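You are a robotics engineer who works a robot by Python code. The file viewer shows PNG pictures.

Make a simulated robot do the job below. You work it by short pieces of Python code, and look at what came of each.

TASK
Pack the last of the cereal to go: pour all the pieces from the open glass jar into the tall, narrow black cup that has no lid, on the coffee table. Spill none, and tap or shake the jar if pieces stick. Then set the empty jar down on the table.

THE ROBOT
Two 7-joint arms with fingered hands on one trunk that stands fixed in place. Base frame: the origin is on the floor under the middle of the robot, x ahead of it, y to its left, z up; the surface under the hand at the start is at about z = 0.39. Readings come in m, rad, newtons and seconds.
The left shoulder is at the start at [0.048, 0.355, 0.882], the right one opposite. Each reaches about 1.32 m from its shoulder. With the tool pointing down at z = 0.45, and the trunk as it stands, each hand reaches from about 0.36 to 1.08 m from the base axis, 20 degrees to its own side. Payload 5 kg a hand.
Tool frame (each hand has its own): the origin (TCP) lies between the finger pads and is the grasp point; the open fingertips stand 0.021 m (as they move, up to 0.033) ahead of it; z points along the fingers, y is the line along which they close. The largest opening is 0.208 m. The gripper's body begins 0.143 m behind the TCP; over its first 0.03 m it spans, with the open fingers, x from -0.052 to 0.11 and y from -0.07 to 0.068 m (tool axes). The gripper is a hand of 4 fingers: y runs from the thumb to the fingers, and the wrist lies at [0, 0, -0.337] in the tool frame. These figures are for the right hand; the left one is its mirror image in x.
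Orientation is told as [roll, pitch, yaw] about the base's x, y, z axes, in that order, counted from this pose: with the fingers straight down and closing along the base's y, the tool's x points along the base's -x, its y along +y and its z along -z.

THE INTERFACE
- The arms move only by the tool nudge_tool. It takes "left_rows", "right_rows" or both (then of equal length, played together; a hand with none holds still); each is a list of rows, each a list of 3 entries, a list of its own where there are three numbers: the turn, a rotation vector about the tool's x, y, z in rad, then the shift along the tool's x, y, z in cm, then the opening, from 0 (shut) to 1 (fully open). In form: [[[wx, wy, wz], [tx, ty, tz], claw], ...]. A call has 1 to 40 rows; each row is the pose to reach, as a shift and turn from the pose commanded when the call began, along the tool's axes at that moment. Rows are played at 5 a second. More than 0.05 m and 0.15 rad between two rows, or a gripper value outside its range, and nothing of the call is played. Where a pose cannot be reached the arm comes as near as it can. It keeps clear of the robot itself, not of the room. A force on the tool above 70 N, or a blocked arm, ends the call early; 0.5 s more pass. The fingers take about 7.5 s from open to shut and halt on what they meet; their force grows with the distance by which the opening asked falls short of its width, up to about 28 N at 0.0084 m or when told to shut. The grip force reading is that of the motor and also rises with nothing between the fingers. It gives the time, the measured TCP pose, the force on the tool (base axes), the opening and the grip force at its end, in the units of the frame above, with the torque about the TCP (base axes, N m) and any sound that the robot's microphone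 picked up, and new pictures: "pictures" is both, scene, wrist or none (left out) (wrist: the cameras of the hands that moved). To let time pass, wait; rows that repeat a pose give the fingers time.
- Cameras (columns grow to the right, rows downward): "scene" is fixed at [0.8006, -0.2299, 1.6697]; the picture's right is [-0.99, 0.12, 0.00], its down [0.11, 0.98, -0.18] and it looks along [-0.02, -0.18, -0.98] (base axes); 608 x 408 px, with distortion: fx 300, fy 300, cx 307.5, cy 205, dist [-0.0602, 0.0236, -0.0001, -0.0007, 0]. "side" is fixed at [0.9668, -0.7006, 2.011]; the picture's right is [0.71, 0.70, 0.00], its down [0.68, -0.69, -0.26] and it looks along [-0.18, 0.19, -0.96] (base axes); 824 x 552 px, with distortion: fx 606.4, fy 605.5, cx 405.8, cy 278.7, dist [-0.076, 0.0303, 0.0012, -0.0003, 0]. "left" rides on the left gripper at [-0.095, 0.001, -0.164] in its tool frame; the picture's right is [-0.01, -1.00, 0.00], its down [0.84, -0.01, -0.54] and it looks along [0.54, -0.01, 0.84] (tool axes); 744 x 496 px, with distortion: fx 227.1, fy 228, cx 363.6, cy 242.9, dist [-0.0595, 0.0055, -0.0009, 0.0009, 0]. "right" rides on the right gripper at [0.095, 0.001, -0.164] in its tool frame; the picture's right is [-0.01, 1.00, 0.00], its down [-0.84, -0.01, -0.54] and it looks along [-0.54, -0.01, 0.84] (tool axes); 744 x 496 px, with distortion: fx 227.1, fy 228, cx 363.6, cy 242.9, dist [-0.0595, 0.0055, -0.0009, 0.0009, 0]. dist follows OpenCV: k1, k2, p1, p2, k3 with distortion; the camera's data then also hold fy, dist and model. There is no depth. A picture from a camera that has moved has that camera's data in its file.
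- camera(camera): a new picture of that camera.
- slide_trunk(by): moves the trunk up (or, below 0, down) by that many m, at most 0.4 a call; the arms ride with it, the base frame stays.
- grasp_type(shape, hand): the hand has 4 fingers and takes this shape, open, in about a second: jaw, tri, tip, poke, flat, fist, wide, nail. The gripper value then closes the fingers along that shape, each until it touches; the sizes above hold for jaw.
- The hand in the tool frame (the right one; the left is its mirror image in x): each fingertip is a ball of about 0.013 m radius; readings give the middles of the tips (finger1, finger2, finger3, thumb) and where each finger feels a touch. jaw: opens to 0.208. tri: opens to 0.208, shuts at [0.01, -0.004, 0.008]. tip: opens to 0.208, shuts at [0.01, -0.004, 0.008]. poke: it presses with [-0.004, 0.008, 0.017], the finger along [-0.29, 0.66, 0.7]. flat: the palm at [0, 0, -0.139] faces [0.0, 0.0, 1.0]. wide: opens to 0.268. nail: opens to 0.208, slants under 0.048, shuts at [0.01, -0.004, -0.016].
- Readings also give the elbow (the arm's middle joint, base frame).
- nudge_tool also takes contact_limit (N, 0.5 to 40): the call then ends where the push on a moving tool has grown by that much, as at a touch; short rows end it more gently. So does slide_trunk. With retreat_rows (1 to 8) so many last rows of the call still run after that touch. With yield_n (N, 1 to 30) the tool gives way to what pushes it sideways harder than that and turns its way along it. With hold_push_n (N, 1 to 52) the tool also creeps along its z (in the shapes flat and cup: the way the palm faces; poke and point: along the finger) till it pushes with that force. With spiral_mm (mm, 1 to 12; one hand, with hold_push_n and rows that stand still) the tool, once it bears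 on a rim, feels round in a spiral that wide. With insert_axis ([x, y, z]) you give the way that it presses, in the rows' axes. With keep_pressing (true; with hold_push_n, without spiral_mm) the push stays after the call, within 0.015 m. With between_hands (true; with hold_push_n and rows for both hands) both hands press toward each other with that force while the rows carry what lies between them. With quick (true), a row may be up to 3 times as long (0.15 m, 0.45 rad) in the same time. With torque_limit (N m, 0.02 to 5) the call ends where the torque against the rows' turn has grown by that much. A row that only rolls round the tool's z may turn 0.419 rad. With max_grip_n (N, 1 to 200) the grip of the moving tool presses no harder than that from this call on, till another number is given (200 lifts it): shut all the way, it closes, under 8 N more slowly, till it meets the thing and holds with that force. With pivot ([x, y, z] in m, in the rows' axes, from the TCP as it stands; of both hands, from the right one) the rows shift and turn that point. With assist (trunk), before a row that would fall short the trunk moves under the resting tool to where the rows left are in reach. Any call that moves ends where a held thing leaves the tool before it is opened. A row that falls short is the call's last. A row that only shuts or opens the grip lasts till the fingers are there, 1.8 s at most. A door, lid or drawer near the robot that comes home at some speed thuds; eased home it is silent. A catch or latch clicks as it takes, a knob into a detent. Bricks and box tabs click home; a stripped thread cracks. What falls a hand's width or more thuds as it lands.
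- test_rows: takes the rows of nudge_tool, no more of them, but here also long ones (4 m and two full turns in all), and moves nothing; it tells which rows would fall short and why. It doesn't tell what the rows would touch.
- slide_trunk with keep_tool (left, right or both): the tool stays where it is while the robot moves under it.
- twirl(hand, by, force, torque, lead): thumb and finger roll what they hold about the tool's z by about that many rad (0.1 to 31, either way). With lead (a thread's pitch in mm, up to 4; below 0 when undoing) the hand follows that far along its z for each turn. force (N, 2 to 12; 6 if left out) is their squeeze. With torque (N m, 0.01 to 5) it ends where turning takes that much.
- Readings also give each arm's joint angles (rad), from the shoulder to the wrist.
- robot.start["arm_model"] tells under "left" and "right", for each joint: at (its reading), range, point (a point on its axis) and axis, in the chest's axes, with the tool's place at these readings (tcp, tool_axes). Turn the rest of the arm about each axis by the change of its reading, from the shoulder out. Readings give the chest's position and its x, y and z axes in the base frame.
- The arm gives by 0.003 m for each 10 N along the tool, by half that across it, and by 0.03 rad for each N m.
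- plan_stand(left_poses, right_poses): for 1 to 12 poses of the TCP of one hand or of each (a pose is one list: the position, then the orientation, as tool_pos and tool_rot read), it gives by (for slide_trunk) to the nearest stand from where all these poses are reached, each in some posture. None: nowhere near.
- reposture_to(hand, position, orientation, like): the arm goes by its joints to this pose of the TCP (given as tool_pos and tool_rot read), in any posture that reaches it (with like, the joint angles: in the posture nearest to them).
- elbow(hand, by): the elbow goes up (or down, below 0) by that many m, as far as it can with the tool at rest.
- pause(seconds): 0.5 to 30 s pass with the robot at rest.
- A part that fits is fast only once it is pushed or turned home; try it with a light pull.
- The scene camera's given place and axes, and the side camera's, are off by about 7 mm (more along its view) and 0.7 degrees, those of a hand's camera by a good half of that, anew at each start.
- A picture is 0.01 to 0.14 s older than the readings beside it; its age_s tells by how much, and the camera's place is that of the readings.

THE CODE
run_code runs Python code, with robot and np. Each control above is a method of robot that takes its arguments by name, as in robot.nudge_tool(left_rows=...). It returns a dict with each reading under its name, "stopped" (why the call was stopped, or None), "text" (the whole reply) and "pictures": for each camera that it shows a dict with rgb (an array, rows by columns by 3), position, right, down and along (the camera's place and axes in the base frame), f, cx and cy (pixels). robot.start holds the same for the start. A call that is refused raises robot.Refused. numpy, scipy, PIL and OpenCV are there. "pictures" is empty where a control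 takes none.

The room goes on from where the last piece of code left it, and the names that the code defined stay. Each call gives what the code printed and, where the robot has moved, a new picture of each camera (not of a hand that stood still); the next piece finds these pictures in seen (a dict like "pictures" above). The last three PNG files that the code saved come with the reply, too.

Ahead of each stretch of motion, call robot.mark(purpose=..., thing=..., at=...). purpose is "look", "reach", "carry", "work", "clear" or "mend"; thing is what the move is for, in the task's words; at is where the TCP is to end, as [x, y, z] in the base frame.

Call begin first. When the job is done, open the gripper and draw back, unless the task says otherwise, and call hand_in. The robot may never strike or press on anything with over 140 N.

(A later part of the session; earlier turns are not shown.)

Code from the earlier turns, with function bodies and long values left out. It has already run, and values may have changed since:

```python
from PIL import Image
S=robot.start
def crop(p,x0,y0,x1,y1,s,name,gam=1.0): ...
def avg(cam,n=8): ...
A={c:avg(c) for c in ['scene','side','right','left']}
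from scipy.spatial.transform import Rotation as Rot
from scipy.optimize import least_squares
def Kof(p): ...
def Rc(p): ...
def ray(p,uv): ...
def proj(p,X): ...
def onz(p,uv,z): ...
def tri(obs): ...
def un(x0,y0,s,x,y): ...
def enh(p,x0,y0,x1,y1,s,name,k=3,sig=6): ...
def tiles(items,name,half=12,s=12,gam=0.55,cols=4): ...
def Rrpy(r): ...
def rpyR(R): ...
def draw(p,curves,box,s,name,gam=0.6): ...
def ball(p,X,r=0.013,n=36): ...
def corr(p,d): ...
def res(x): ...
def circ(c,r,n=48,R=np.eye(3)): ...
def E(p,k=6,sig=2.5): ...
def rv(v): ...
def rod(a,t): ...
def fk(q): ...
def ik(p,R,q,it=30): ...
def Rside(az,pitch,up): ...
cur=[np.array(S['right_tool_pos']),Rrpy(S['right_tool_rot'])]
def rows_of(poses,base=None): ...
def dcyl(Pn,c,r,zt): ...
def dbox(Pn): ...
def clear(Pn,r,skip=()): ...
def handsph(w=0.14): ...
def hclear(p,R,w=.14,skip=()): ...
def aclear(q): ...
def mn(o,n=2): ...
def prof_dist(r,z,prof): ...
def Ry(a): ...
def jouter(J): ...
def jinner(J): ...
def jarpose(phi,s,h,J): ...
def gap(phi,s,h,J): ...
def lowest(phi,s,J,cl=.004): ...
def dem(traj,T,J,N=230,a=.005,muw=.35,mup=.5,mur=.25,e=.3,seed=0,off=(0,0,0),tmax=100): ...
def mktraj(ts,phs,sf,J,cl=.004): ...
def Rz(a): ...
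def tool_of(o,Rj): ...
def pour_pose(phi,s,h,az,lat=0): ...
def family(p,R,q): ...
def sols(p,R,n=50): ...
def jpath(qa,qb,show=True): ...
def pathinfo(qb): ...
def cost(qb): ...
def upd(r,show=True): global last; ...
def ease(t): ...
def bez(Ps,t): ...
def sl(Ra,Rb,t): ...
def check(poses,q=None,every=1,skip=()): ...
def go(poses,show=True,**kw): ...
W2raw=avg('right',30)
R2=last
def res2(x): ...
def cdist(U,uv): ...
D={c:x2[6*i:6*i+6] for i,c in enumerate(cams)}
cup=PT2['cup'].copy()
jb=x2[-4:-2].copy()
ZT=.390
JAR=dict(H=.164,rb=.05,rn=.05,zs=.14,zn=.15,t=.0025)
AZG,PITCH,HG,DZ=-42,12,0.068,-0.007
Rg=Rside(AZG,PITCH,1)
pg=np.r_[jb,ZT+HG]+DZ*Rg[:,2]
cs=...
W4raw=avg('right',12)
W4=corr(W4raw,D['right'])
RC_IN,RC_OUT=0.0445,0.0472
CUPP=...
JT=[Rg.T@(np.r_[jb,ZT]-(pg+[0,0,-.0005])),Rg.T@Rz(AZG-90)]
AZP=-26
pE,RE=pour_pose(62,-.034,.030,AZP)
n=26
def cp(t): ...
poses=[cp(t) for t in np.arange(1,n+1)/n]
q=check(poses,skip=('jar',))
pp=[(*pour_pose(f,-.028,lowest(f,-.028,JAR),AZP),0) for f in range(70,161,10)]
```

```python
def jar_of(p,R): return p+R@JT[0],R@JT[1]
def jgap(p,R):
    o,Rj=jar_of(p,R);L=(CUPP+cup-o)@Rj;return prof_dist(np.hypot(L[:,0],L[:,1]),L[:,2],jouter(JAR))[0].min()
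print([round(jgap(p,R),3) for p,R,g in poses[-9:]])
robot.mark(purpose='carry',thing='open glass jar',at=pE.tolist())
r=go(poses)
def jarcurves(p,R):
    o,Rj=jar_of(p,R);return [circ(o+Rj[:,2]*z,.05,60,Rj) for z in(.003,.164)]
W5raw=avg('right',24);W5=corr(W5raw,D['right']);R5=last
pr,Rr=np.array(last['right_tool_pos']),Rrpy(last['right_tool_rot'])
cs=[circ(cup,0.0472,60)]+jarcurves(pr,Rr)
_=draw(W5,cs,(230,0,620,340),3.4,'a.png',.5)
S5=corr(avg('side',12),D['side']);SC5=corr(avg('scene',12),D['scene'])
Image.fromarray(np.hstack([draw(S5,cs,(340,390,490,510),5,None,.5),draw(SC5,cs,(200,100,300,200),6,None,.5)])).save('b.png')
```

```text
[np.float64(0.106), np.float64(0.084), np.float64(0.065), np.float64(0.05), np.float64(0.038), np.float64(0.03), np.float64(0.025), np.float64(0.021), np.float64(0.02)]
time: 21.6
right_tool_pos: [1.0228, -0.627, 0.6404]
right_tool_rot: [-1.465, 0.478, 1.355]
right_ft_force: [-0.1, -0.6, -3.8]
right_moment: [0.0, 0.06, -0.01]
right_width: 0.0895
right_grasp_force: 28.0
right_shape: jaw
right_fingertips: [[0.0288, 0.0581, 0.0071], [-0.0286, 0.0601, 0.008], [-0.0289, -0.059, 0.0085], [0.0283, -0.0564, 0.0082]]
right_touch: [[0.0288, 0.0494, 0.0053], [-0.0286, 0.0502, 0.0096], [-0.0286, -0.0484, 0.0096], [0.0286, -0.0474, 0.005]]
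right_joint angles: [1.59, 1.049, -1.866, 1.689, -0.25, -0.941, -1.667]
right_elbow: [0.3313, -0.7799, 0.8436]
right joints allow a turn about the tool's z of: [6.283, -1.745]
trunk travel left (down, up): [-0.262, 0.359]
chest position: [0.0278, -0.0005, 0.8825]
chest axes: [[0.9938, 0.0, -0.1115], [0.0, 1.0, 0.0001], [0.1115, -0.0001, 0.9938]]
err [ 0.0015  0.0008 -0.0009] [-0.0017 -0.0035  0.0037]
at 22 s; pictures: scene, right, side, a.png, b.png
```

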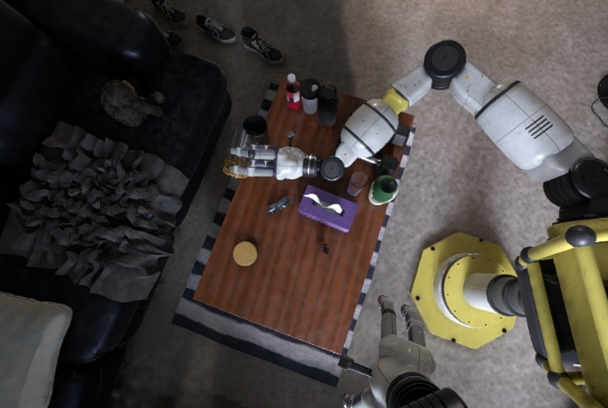

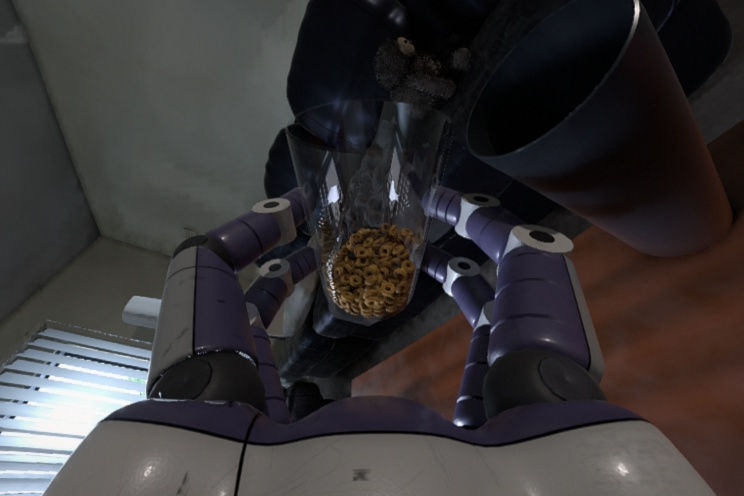

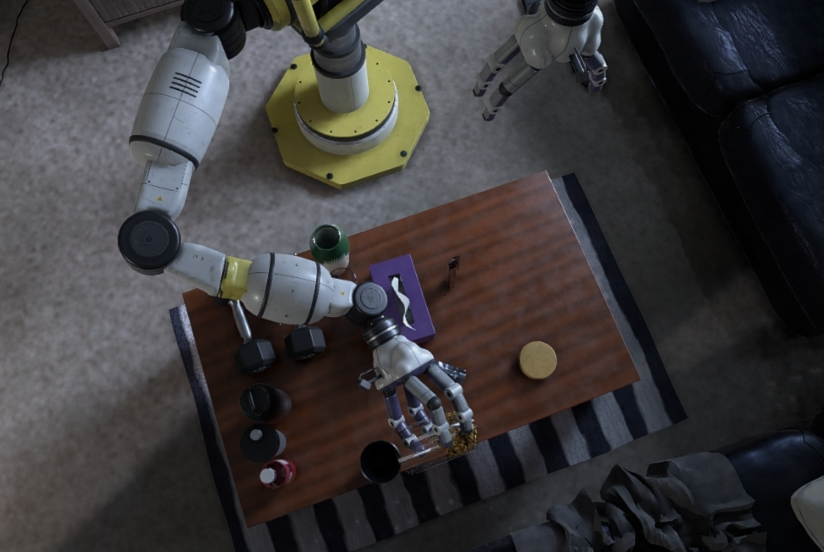

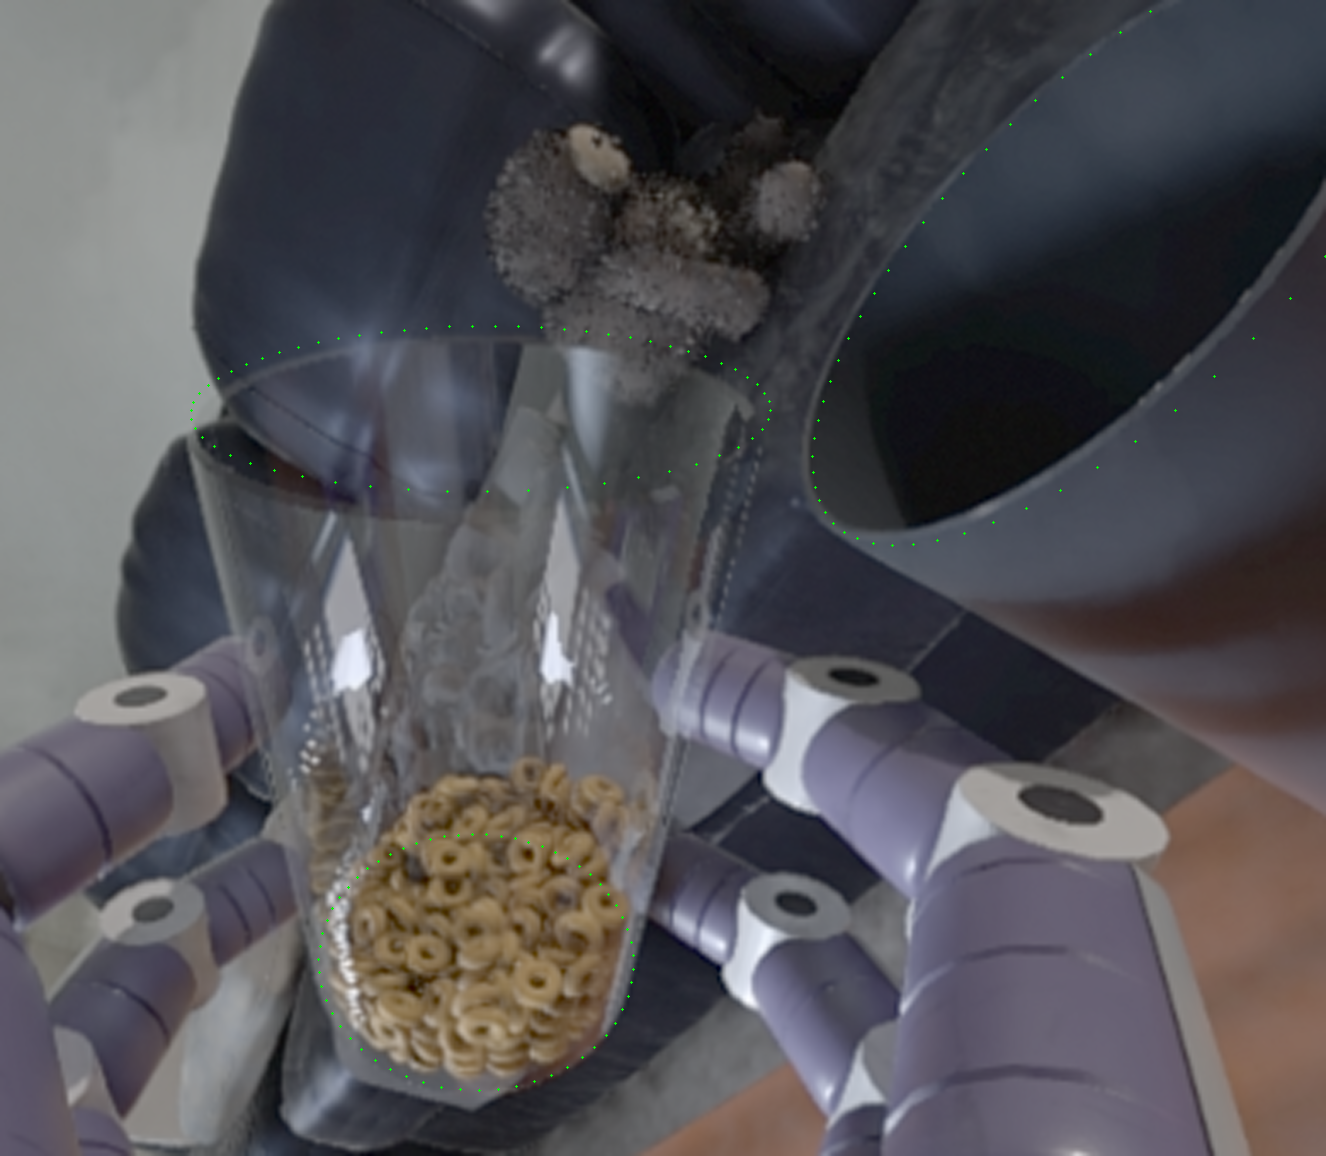

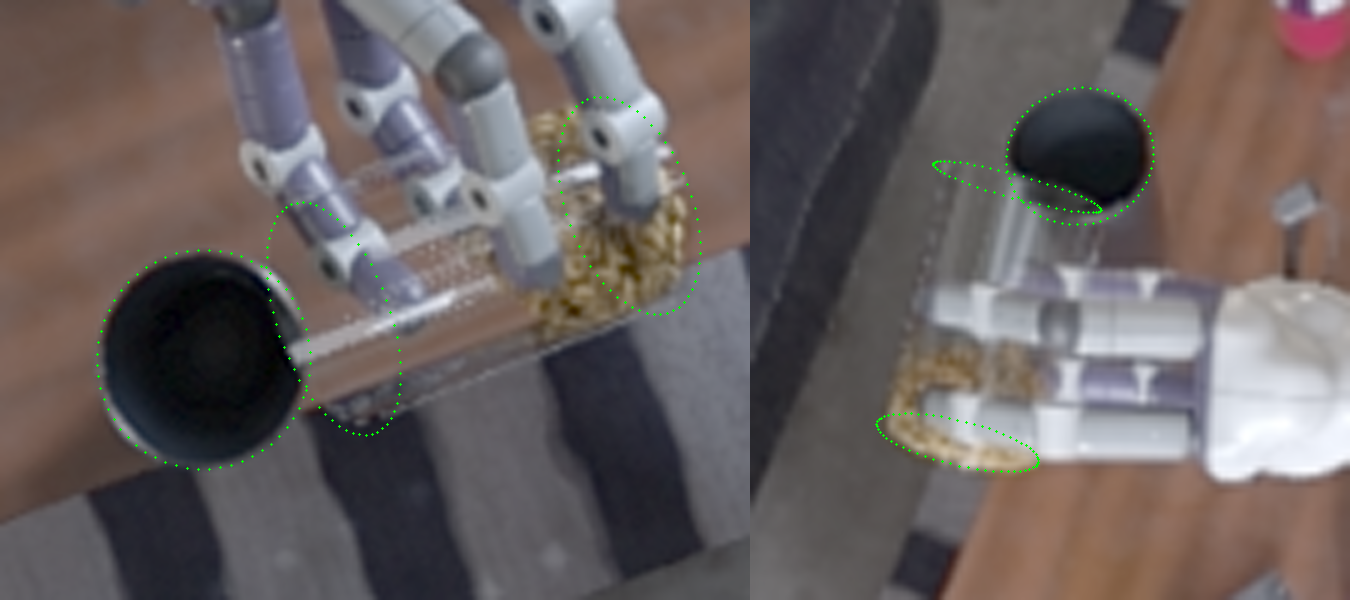

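```python
def camtool(Wraw,r):
    Rr=Rrpy(r['right_tool_rot']);return Rr.T@(Wraw['position']-r['right_tool_pos']),Rr.T@Rc(Wraw)
print(camtool(W5raw,R5),camtool(W2raw,R2),camtool(A['right'],S))
_=draw(W5,[],(275,85,470,175),7,'a.png',.5)
_=draw(W5,[],(455,0,744,270),4.5,'b.png',.45)
_=draw(W5,[],(305,205,440,335),8,'c.png',.6)
```

```text
(array([ 0.0945,  0.0001, -0.1644]), array([[-0.0141, -0.843 , -0.5377],
       [ 0.9998, -0.0123, -0.0069],
       [-0.0008, -0.5378,  0.8431]])) (array([ 0.0953,  0.0011, -0.1648]), array([[-0.0144, -0.8426, -0.5384],
       [ 0.9999, -0.0129, -0.0067],
       [-0.0013, -0.5385,  0.8426]])) (array([ 0.0951,  0.0028, -0.1645]), array([[-0.0143, -0.8423, -0.5389],
       [ 0.9999, -0.0122, -0.0076],
       [-0.0001, -0.5389,  0.8424]]))
at 22 s; pictures: a.png, b.png, c.png
```

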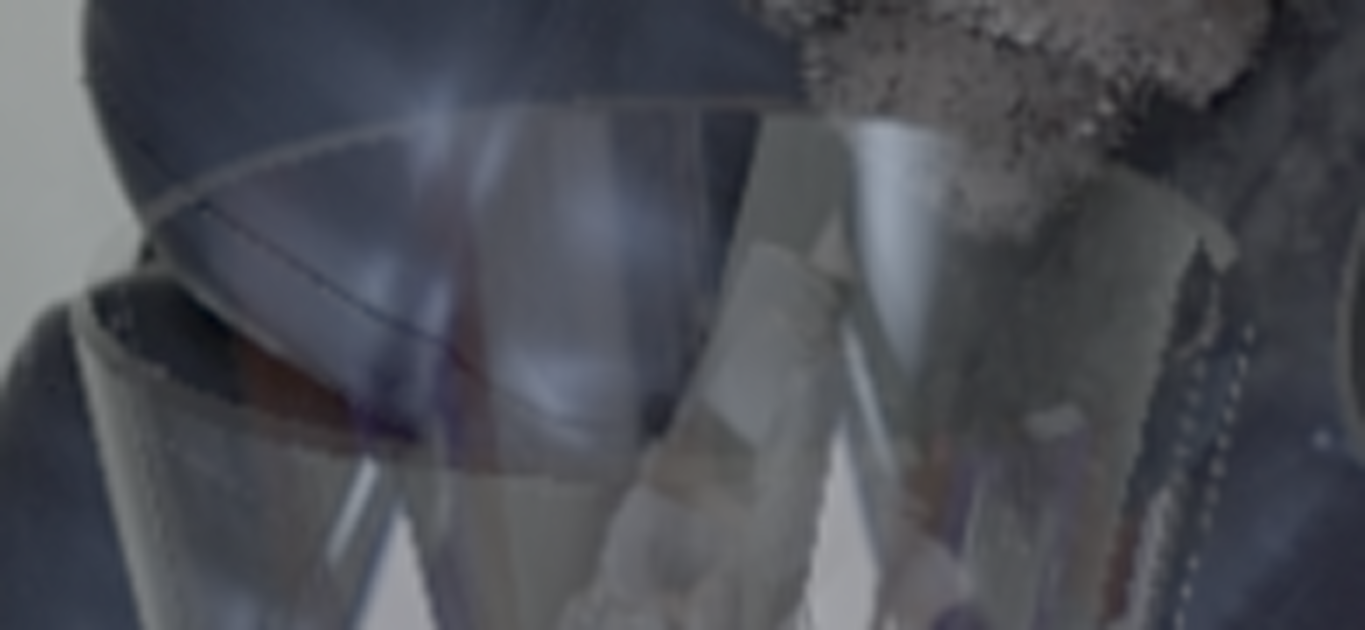

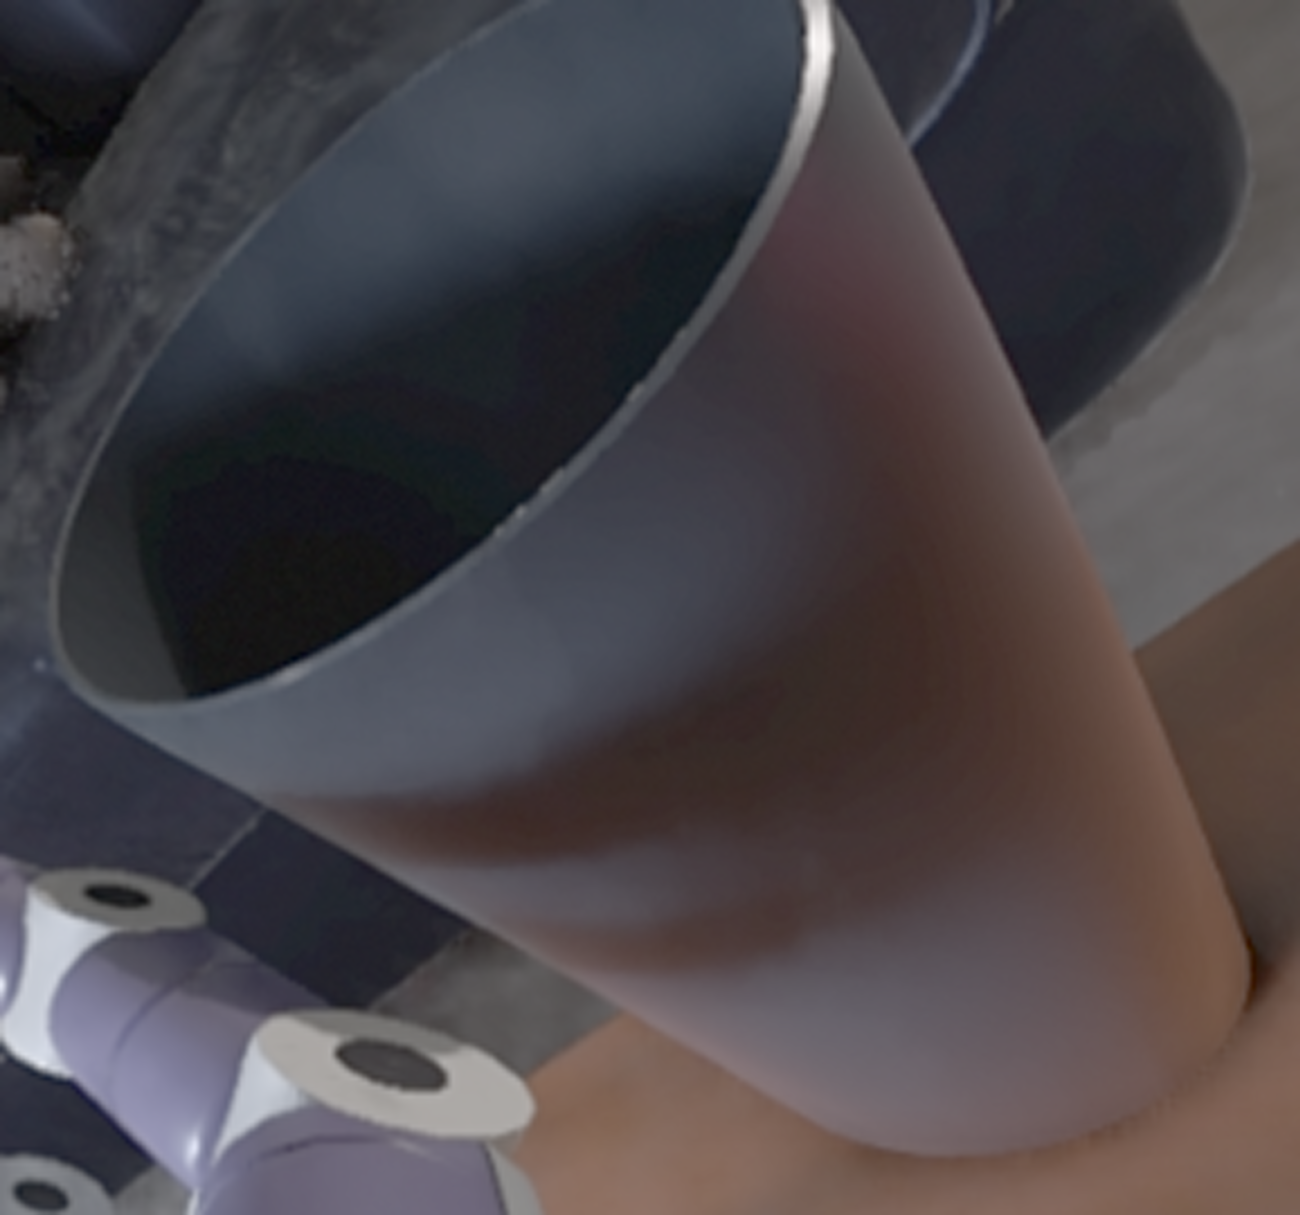

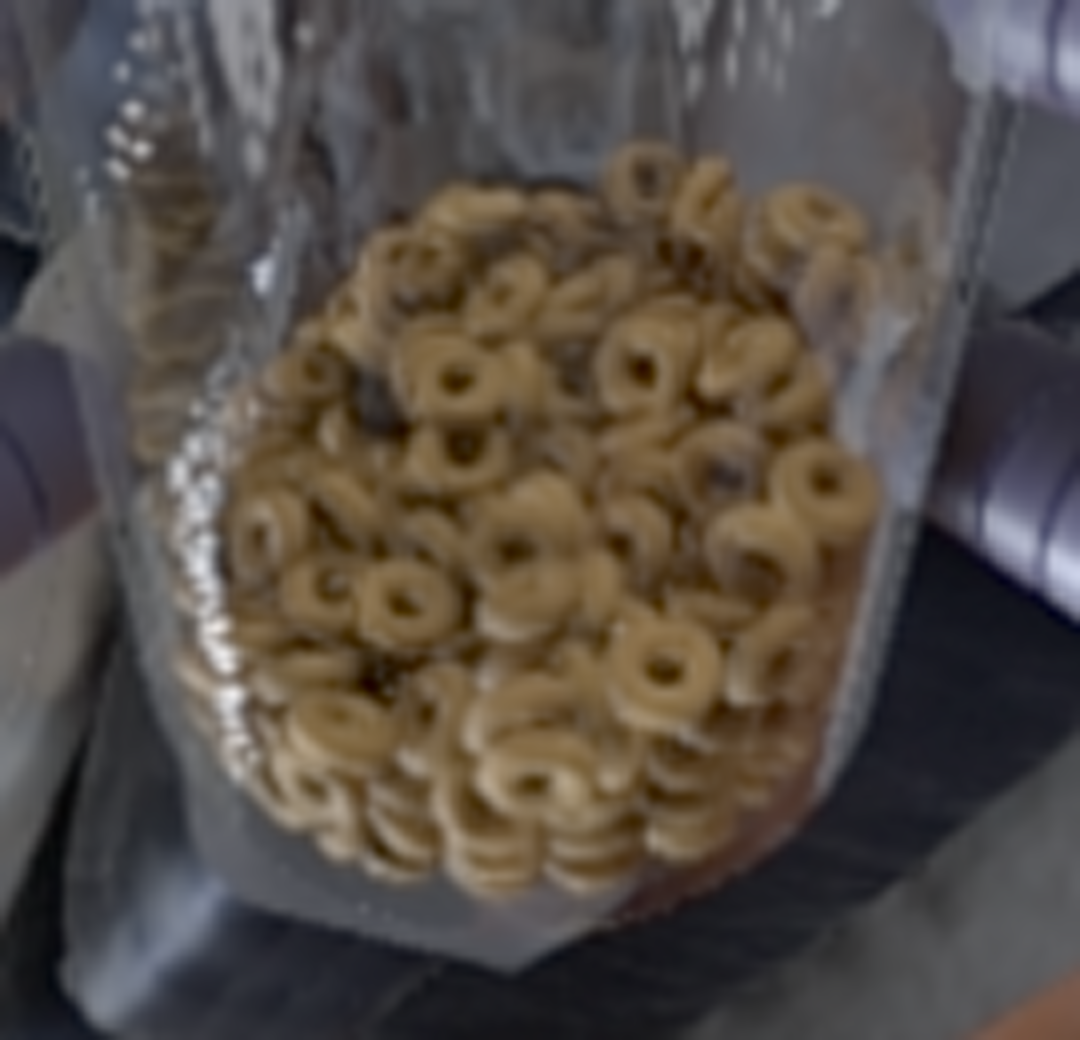

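```python
CT=(np.array([.095,.001,-.1644]),Rot.from_matrix(camtool(W2raw,R2)[1]).as_matrix())
def wcam(Wraw,p,R):
    q=dict(Wraw);q['position']=p+R@CT[0];q['right'],q['down'],q['along']=(R@CT[1]).T;return corr(q,D['right'])
Wc=wcam(W5raw,*cur)   # camera on the commanded pose
jr=[un(275,85,7,u,v) for u,v in [(68,305),(100,255),(150,205),(260,152),(400,116),(560,98),(720,96),(1130,168),(1215,222),(1255,300),(110,365),(240,428),(380,460),(520,476),(620,482)]]
js=[un(275,85,7,u,v) for u,v in [(100,480),(138,620),(1228,450),(1185,620)]]+[un(305,205,8,u,v) for u,v in [(72,380),(100,520),(990,230),(925,500),(880,650)]]
cr_=[un(455,0,4.5,u,v) for u,v in [(515,5),(400,78),(290,180),(190,298),(110,420),(58,540),(51,620),(75,685),(150,716),(290,688),(400,622),(520,530),(640,408),(740,278),(810,150),(835,50)]]
def fj(v):
    o,Rj=jar_of(*cur);o=o+Rj@v[:3];c=o+Rj[:,2]*.068;Rj=Rj@rv([v[3],v[4],0]);o=c-Rj[:,2]*.068
    U=proj(Wc,circ(o+Rj[:,2]*.164,v[5],360,Rj));r=[cdist(U,np.array(uv))/.6 for uv in jr]
    for uv in js:
        a,d=ray(Wc,uv);n=np.cross(d,Rj[:,2]);n/=np.linalg.norm(n);r.append((abs(n@(o-a))-v[5])/.0005)
    return np.r_[r,(v[5]-.05)/.0004,v[3:5]/.03]
sj=least_squares(fj,[0,0,0,0,0,.05],x_scale=.01);print('jar',sj.x,sj.fun.round(1))
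def fc(v):
    U=proj(Wc,circ(cup+v[:3],v[3],360));return np.r_[[cdist(U,np.array(uv))/.6 for uv in cr_],(v[3]-.047)/.0004]
sc_=least_squares(fc,[0,0,0,.047],x_scale=.01);print('cup',sc_.x,Rz(AZP-90).T@sc_.x[:3],sc_.fun.round(1))
Image.fromarray(np.hstack([draw(S5,[],(350,420,440,490),8,None,.5),draw(E(S5,5),[],(350,420,440,490),8,None,1)])).save('a.png')
```

```text
jar [-0.0002 -0.0007 -0.0021  0.0144  0.0041  0.05  ] [ 0.2 -3.  -1.   0.4  1.1  0.9  0.7  0.7 -0.7 -1.3 -0.5 -0.3 -0.2 -0.1  0.2  1.4  0.5  0.6  0.4  0.1  1.6 -0.   1.  -0.2 -0.1  0.5  0.1]
cup [ 0.0007 -0.0013  0.0011  0.047 ] [0.0009 0.0012 0.0011] [-0.7  1.4  0.6 -0.1 -0.1  0.3 -0.9 -0.8  0.1  2.3  0.3 -0.1 -1.  -0.7  0.3  0.1  0. ]
at 22 s; pictures: a.png
```

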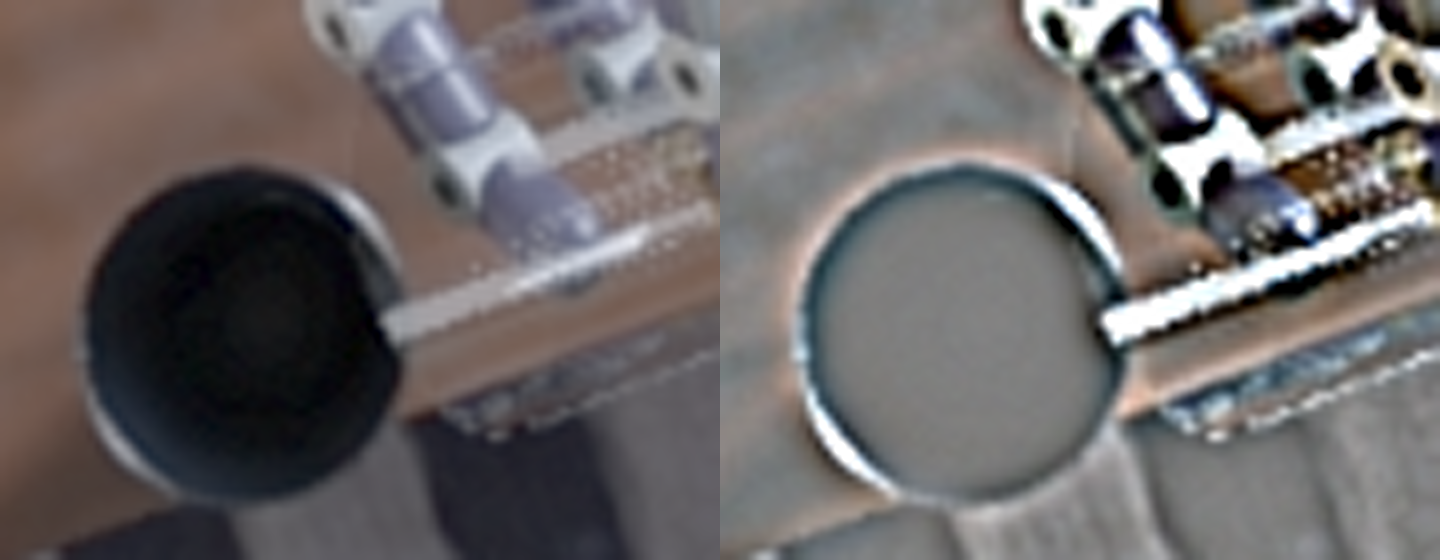

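```python
v=sj.x;o,Rj=JT[0].copy(),JT[1].copy();JT0=[o.copy(),Rj.copy()]
o=o+Rj@v[:3];c=o+Rj[:,2]*.068;Rj=Rj@rv([v[3],v[4],0]);JT=[c-Rj[:,2]*.068,Rj]
cup0=cup.copy();cup=cup+sc_.x[:3]
PG=np.arange(60,171,2.5)
SG=np.interp(PG,[62,85,125,165],[-.036,-.026,-.027,-.036])
HGd=np.array([lowest(p,s,JAR,.004) for p,s in zip(PG,SG)])
from scipy.ndimage import gaussian_filter1d
HGd=gaussian_filter1d(HGd,1,mode='nearest')+np.interp(PG,[62,72,84],[.016,.005,0])
def PP(phi,dh=0,ds=0): return (*pour_pose(phi,np.interp(phi,PG,SG)+ds,np.interp(phi,PG,HGd)+dh,AZP),0)
poses=[PP(f) for f in [63.5,66,69,72,75,78,80.5,83,85,87,88.5,90,91]]
print([round(jgap(p,R),4) for p,R,g in poses]);check(poses,every=4,skip=('jar',))
robot.mark(purpose='work',thing='pour the cereal from the glass jar into the black cup',at=PP(135)[0].tolist())
r=go(poses)
def look(n=8):
    global Wc,Sc
    Wc=wcam(avg('right',n),*cur);Sc=corr(avg('side',4),D['side'])
    cs=[circ(cup,0.047,60)]+jarcurves(*cur)
    draw(Wc,cs,(250,0,620,340),3.4,'a.png',.5)
    draw(Sc,[],(330,385,490,515),7,'b.png',.5)
look()
```

```text
[np.float64(0.0171), np.float64(0.0147), np.float64(0.0119), np.float64(0.0093), np.float64(0.0079), np.float64(0.0067), np.float64(0.0056), np.float64(0.0047), np.float64(0.0041), np.float64(0.0042), np.float64(0.0043), np.float64(0.0044), np.float64(0.0043)]
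0 [ 1.022 -0.63   0.641] 0.003 0.03 [ 1.59  1.06 -1.86  1.69 -0.25 -0.91 -1.65] 0.0 [ 0.33 -0.78  0.84] [('cup', 0.013)] [('tissue', 0.083)]
4 [ 1.019 -0.637  0.65 ] 0.004 0.05 [ 1.54  1.08 -1.8   1.69 -0.33 -0.9  -1.43] 0.0 [ 0.31 -0.79  0.83] [('cup', 0.016)] [('glass', 0.078)]
8 [ 1.015 -0.646  0.66 ] 0.003 0.03 [ 1.5   1.11 -1.75  1.69 -0.39 -0.89 -1.24] 0.0 [ 0.3  -0.79  0.83] [('cup', 0.017)] [('glass', 0.075)]
12 [ 1.012 -0.65   0.668] 0.002 0.02 [ 1.47  1.12 -1.72  1.69 -0.42 -0.88 -1.13] 0.0 [ 0.3  -0.8   0.82] [('cup', 0.02)] [('glass', 0.075)]
time: 24.5
right_tool_pos: [1.0126, -0.6493, 0.6668]
right_tool_rot: [-1.575, -0.013, 1.337]
right_ft_force: [0.9, 0.2, -4.1]
right_moment: [0.03, 0.03, 0.03]
right_width: 0.0895
right_grasp_force: 28.0
right_shape: jaw
right_fingertips: [[0.0288, 0.0581, 0.0071], [-0.0286, 0.0601, 0.008], [-0.0289, -0.059, 0.0085], [0.0283, -0.0564, 0.0082]]
right_touch: [[0.0298, 0.0491, 0.0065], [-0.0295, 0.0508, 0.0102], [-0.0287, -0.0495, 0.0101], [0.029, -0.0481, 0.0043]]
right_joint angles: [1.464, 1.112, -1.716, 1.691, -0.424, -0.888, -1.131]
right_elbow: [0.3002, -0.7972, 0.8215]
right joints allow a turn about the tool's z of: [6.283, -2.269]
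trunk travel left (down, up): [-0.262, 0.359]
chest position: [0.0275, -0.0009, 0.8853]
chest axes: [[0.9939, 0.0, -0.11], [0.0, 1.0, 0.0002], [0.11, -0.0002, 0.9939]]
err [ 0.0001  0.0011 -0.0015] [-0.0003 -0.0012 -0.0039]
at 25 s; pictures: scene, right, side, a.png, b.png
```

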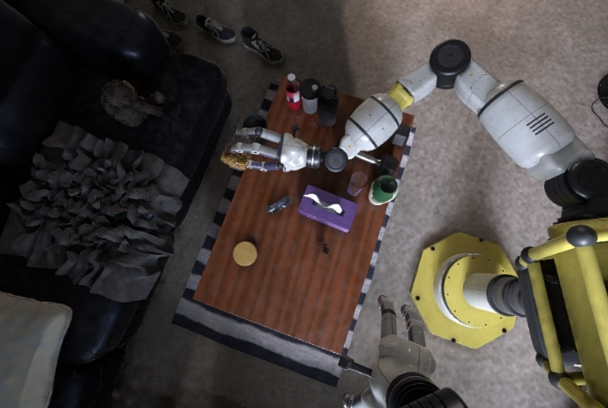

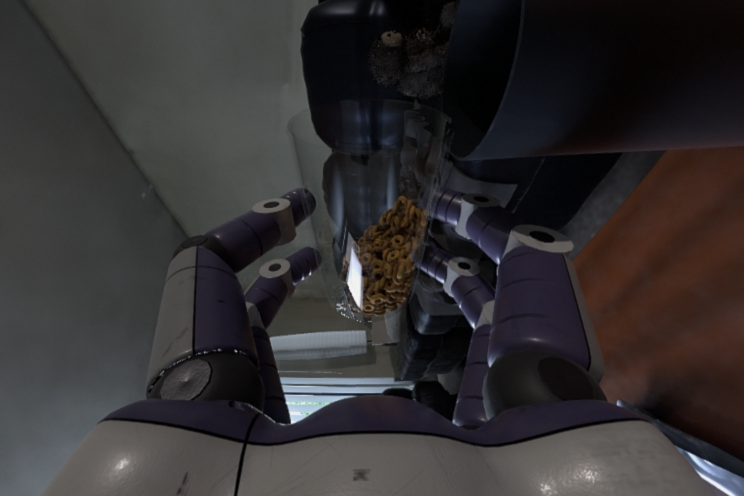

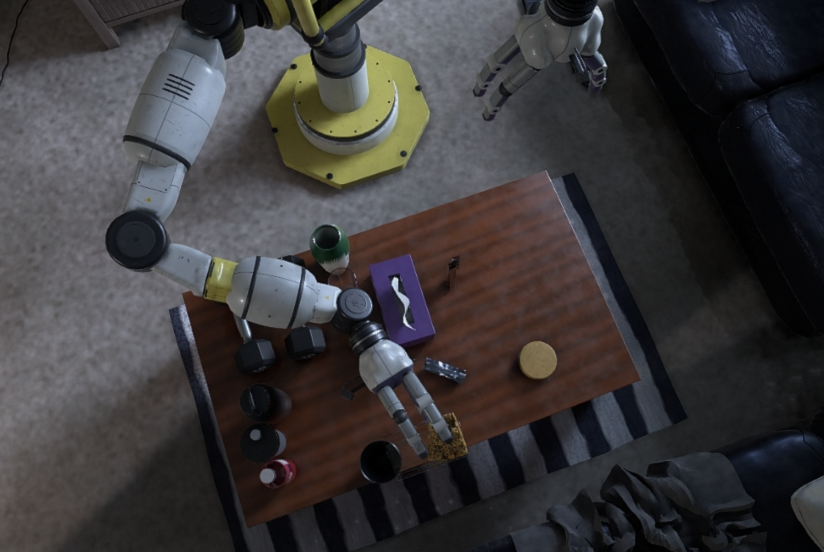

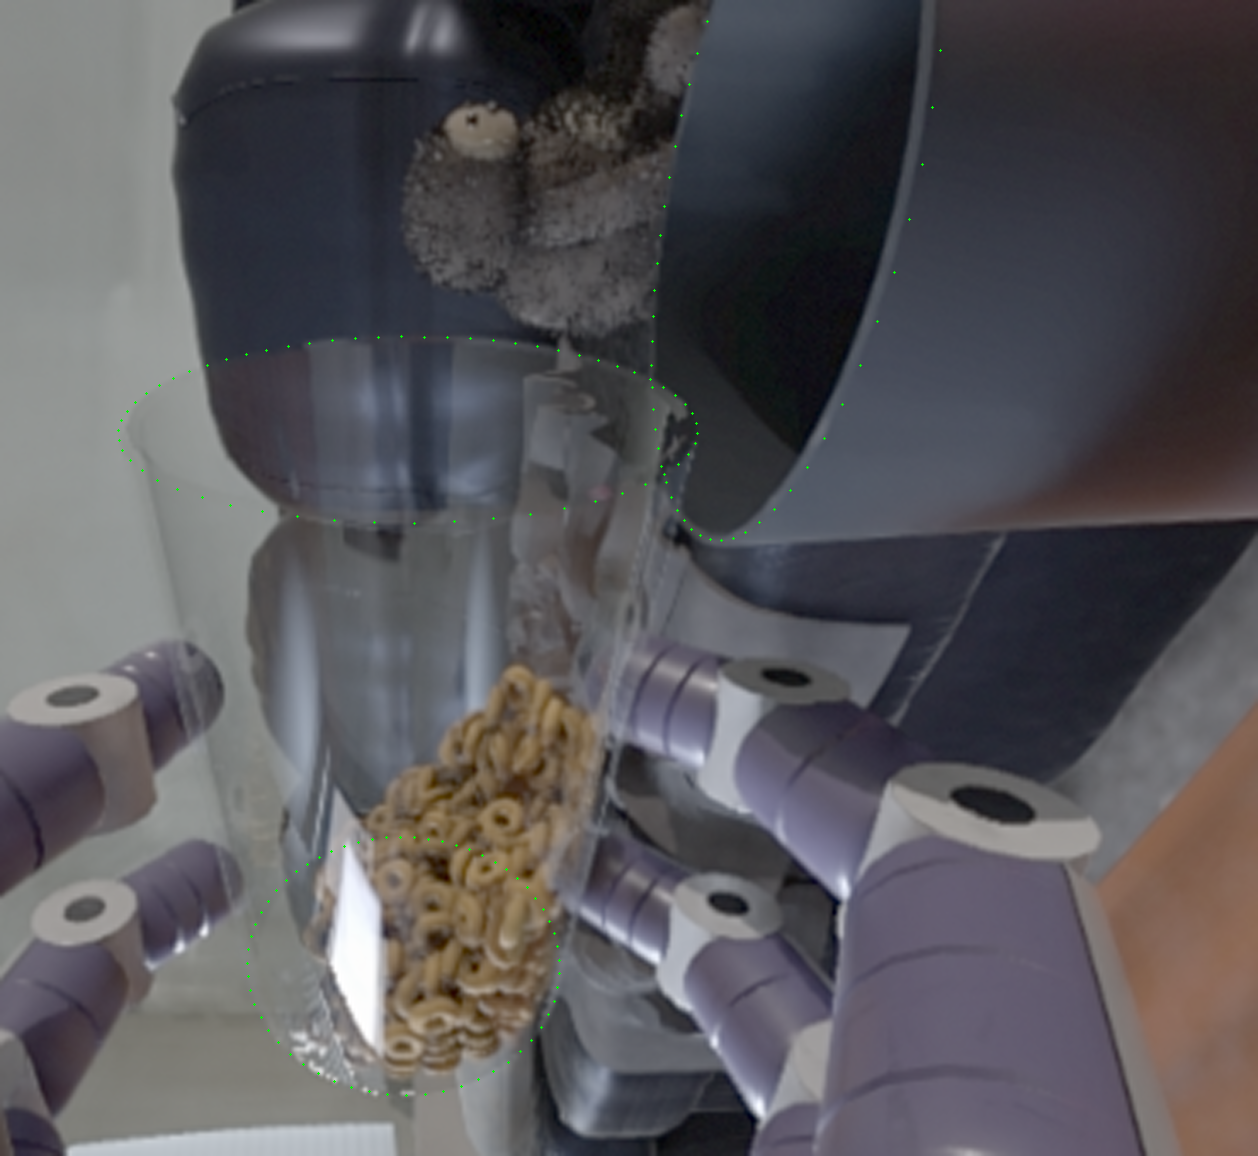

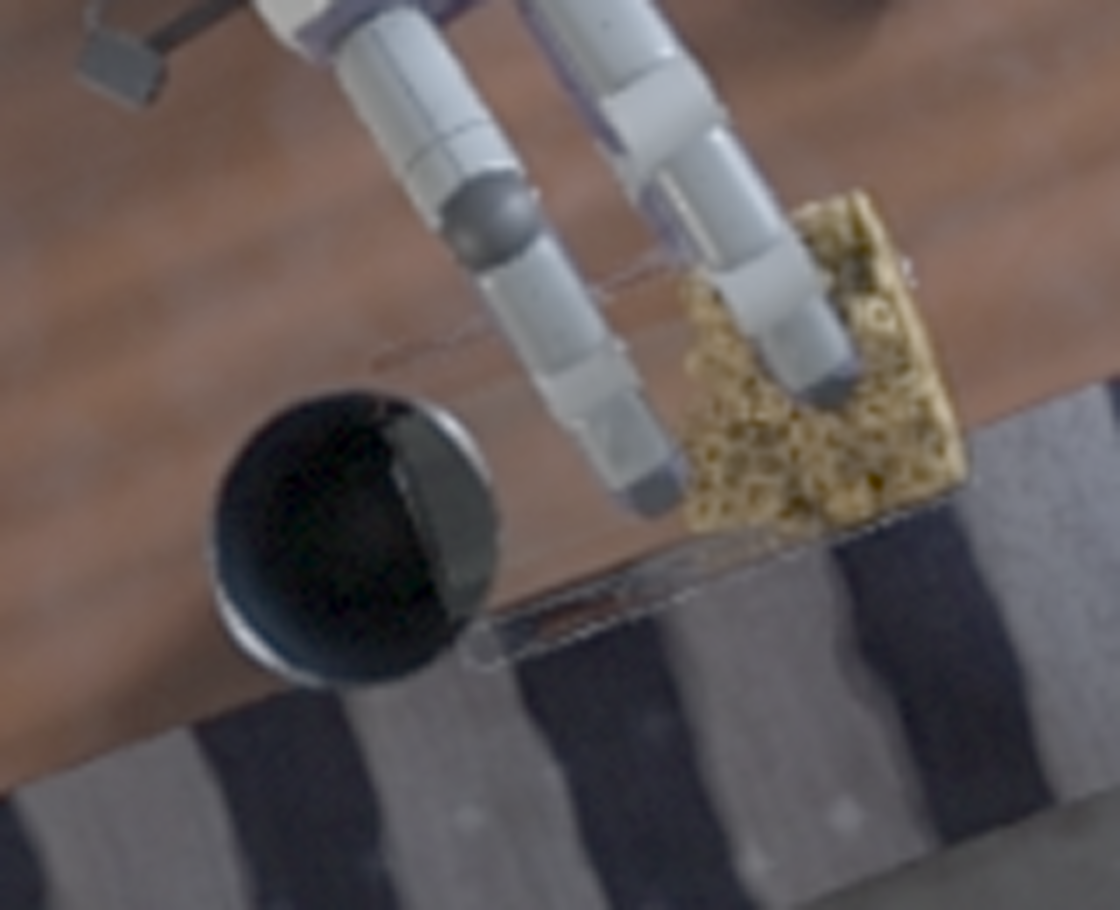

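```python
for s in (-.031,-.025,-.019,-.013):
    o=[]
    for kw in [dict(muw=.3,mup=1.2,mur=1.5,e=.3),dict(muw=.45,mup=1.2,mur=1.5,e=.3,seed=1),dict(muw=.6,mup=1.2,mur=1.5,e=.3,seed=2)]:
        tr=mktraj([0,.3,1.5,5.5,6.0],[55,55,91,130,150],lambda p:np.interp(p,[125,160],[s,-.034]),JAR)
        r=dem(tr,6.5,JAR,N=300,a=.0046,tmax=20,off=(0,.002,.001),**kw);o.append((len(r['out']),[x[1].tolist() for x in r['out'][:2]],r['t'].tolist()))
    print(s,o)
```

```text
-0.031 [(0, [], [2.27, 3.68, 3.96, 4.25, 4.34]), (0, [], [3.94, 4.48, 4.82, 5.03, 5.13]), (0, [], [3.77, 5.08, 5.31, 5.61, 5.68])]
-0.025 [(0, [], [2.21, 3.73, 3.98, 4.23, 4.39]), (0, [], [4.0, 4.38, 4.72, 5.04, 5.16]), (0, [], [2.08, 5.05, 5.29, 5.6, 5.7])]
-0.019 [(0, [], [2.28, 3.71, 4.01, 4.28, 4.39]), (0, [], [3.83, 4.37, 4.8, 5.03, 5.14]), (0, [], [4.71, 5.2, 5.4, 5.63, 5.69])]
-0.013 [(1, [[0.09, -0.05]], [2.15, 3.71, 4.0, 4.24, 4.34]), (0, [], [4.22, 4.45, 4.73, 5.04, 5.16]), (0, [], [4.01, 4.99, 5.23, 5.56, 5.66])]
at 25 s; pictures: none, as the robot has not moved
```

```python
SG=np.interp(PG,[62,85,91,105,125,165],[-.036,-.026,-.026,-.025,-.026,-.036])
HGd=np.array([lowest(p,s,JAR,.004) for p,s in zip(PG,SG)]);HGd=gaussian_filter1d(HGd,1,mode='nearest')+np.interp(PG,[62,72,84],[.016,.005,0])
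poses=[PP(f) for f in np.linspace(91,105,17)[1:]]
r=go(poses);look(4)
```

```text
time: 28.5
right_tool_pos: [1.0061, -0.6644, 0.6841]
right_tool_rot: [-1.633, -0.251, 1.347]
right_ft_force: [-0.7, 0.1, -4.6]
right_moment: [0.0, 0.0, 0.01]
right_width: 0.0895
right_grasp_force: 28.5
right_shape: jaw
right_fingertips: [[0.0288, 0.0581, 0.0071], [-0.0286, 0.0601, 0.008], [-0.0289, -0.059, 0.0085], [0.0283, -0.0564, 0.0082]]
right_touch: [[0.0296, 0.0484, 0.0061], [-0.0291, 0.0507, 0.0106], [-0.0286, -0.0494, 0.0101], [0.0289, -0.0482, 0.0049]]
right_joint angles: [1.421, 1.134, -1.667, 1.691, -0.503, -0.895, -0.86]
right_elbow: [0.2857, -0.8013, 0.8153]
right joints allow a turn about the tool's z of: [6.283, -2.443]
trunk travel left (down, up): [-0.262, 0.359]
chest position: [0.027, 0.0007, 0.8855]
chest axes: [[0.9938, 0.0, -0.1109], [0.0, 1.0, 0.0003], [0.1109, -0.0003, 0.9938]]
err [ 0.0008  0.0006 -0.0001] [-0.0009 -0.0035 -0.0021]
at 29 s; pictures: scene, right, side, a.png, b.png
```

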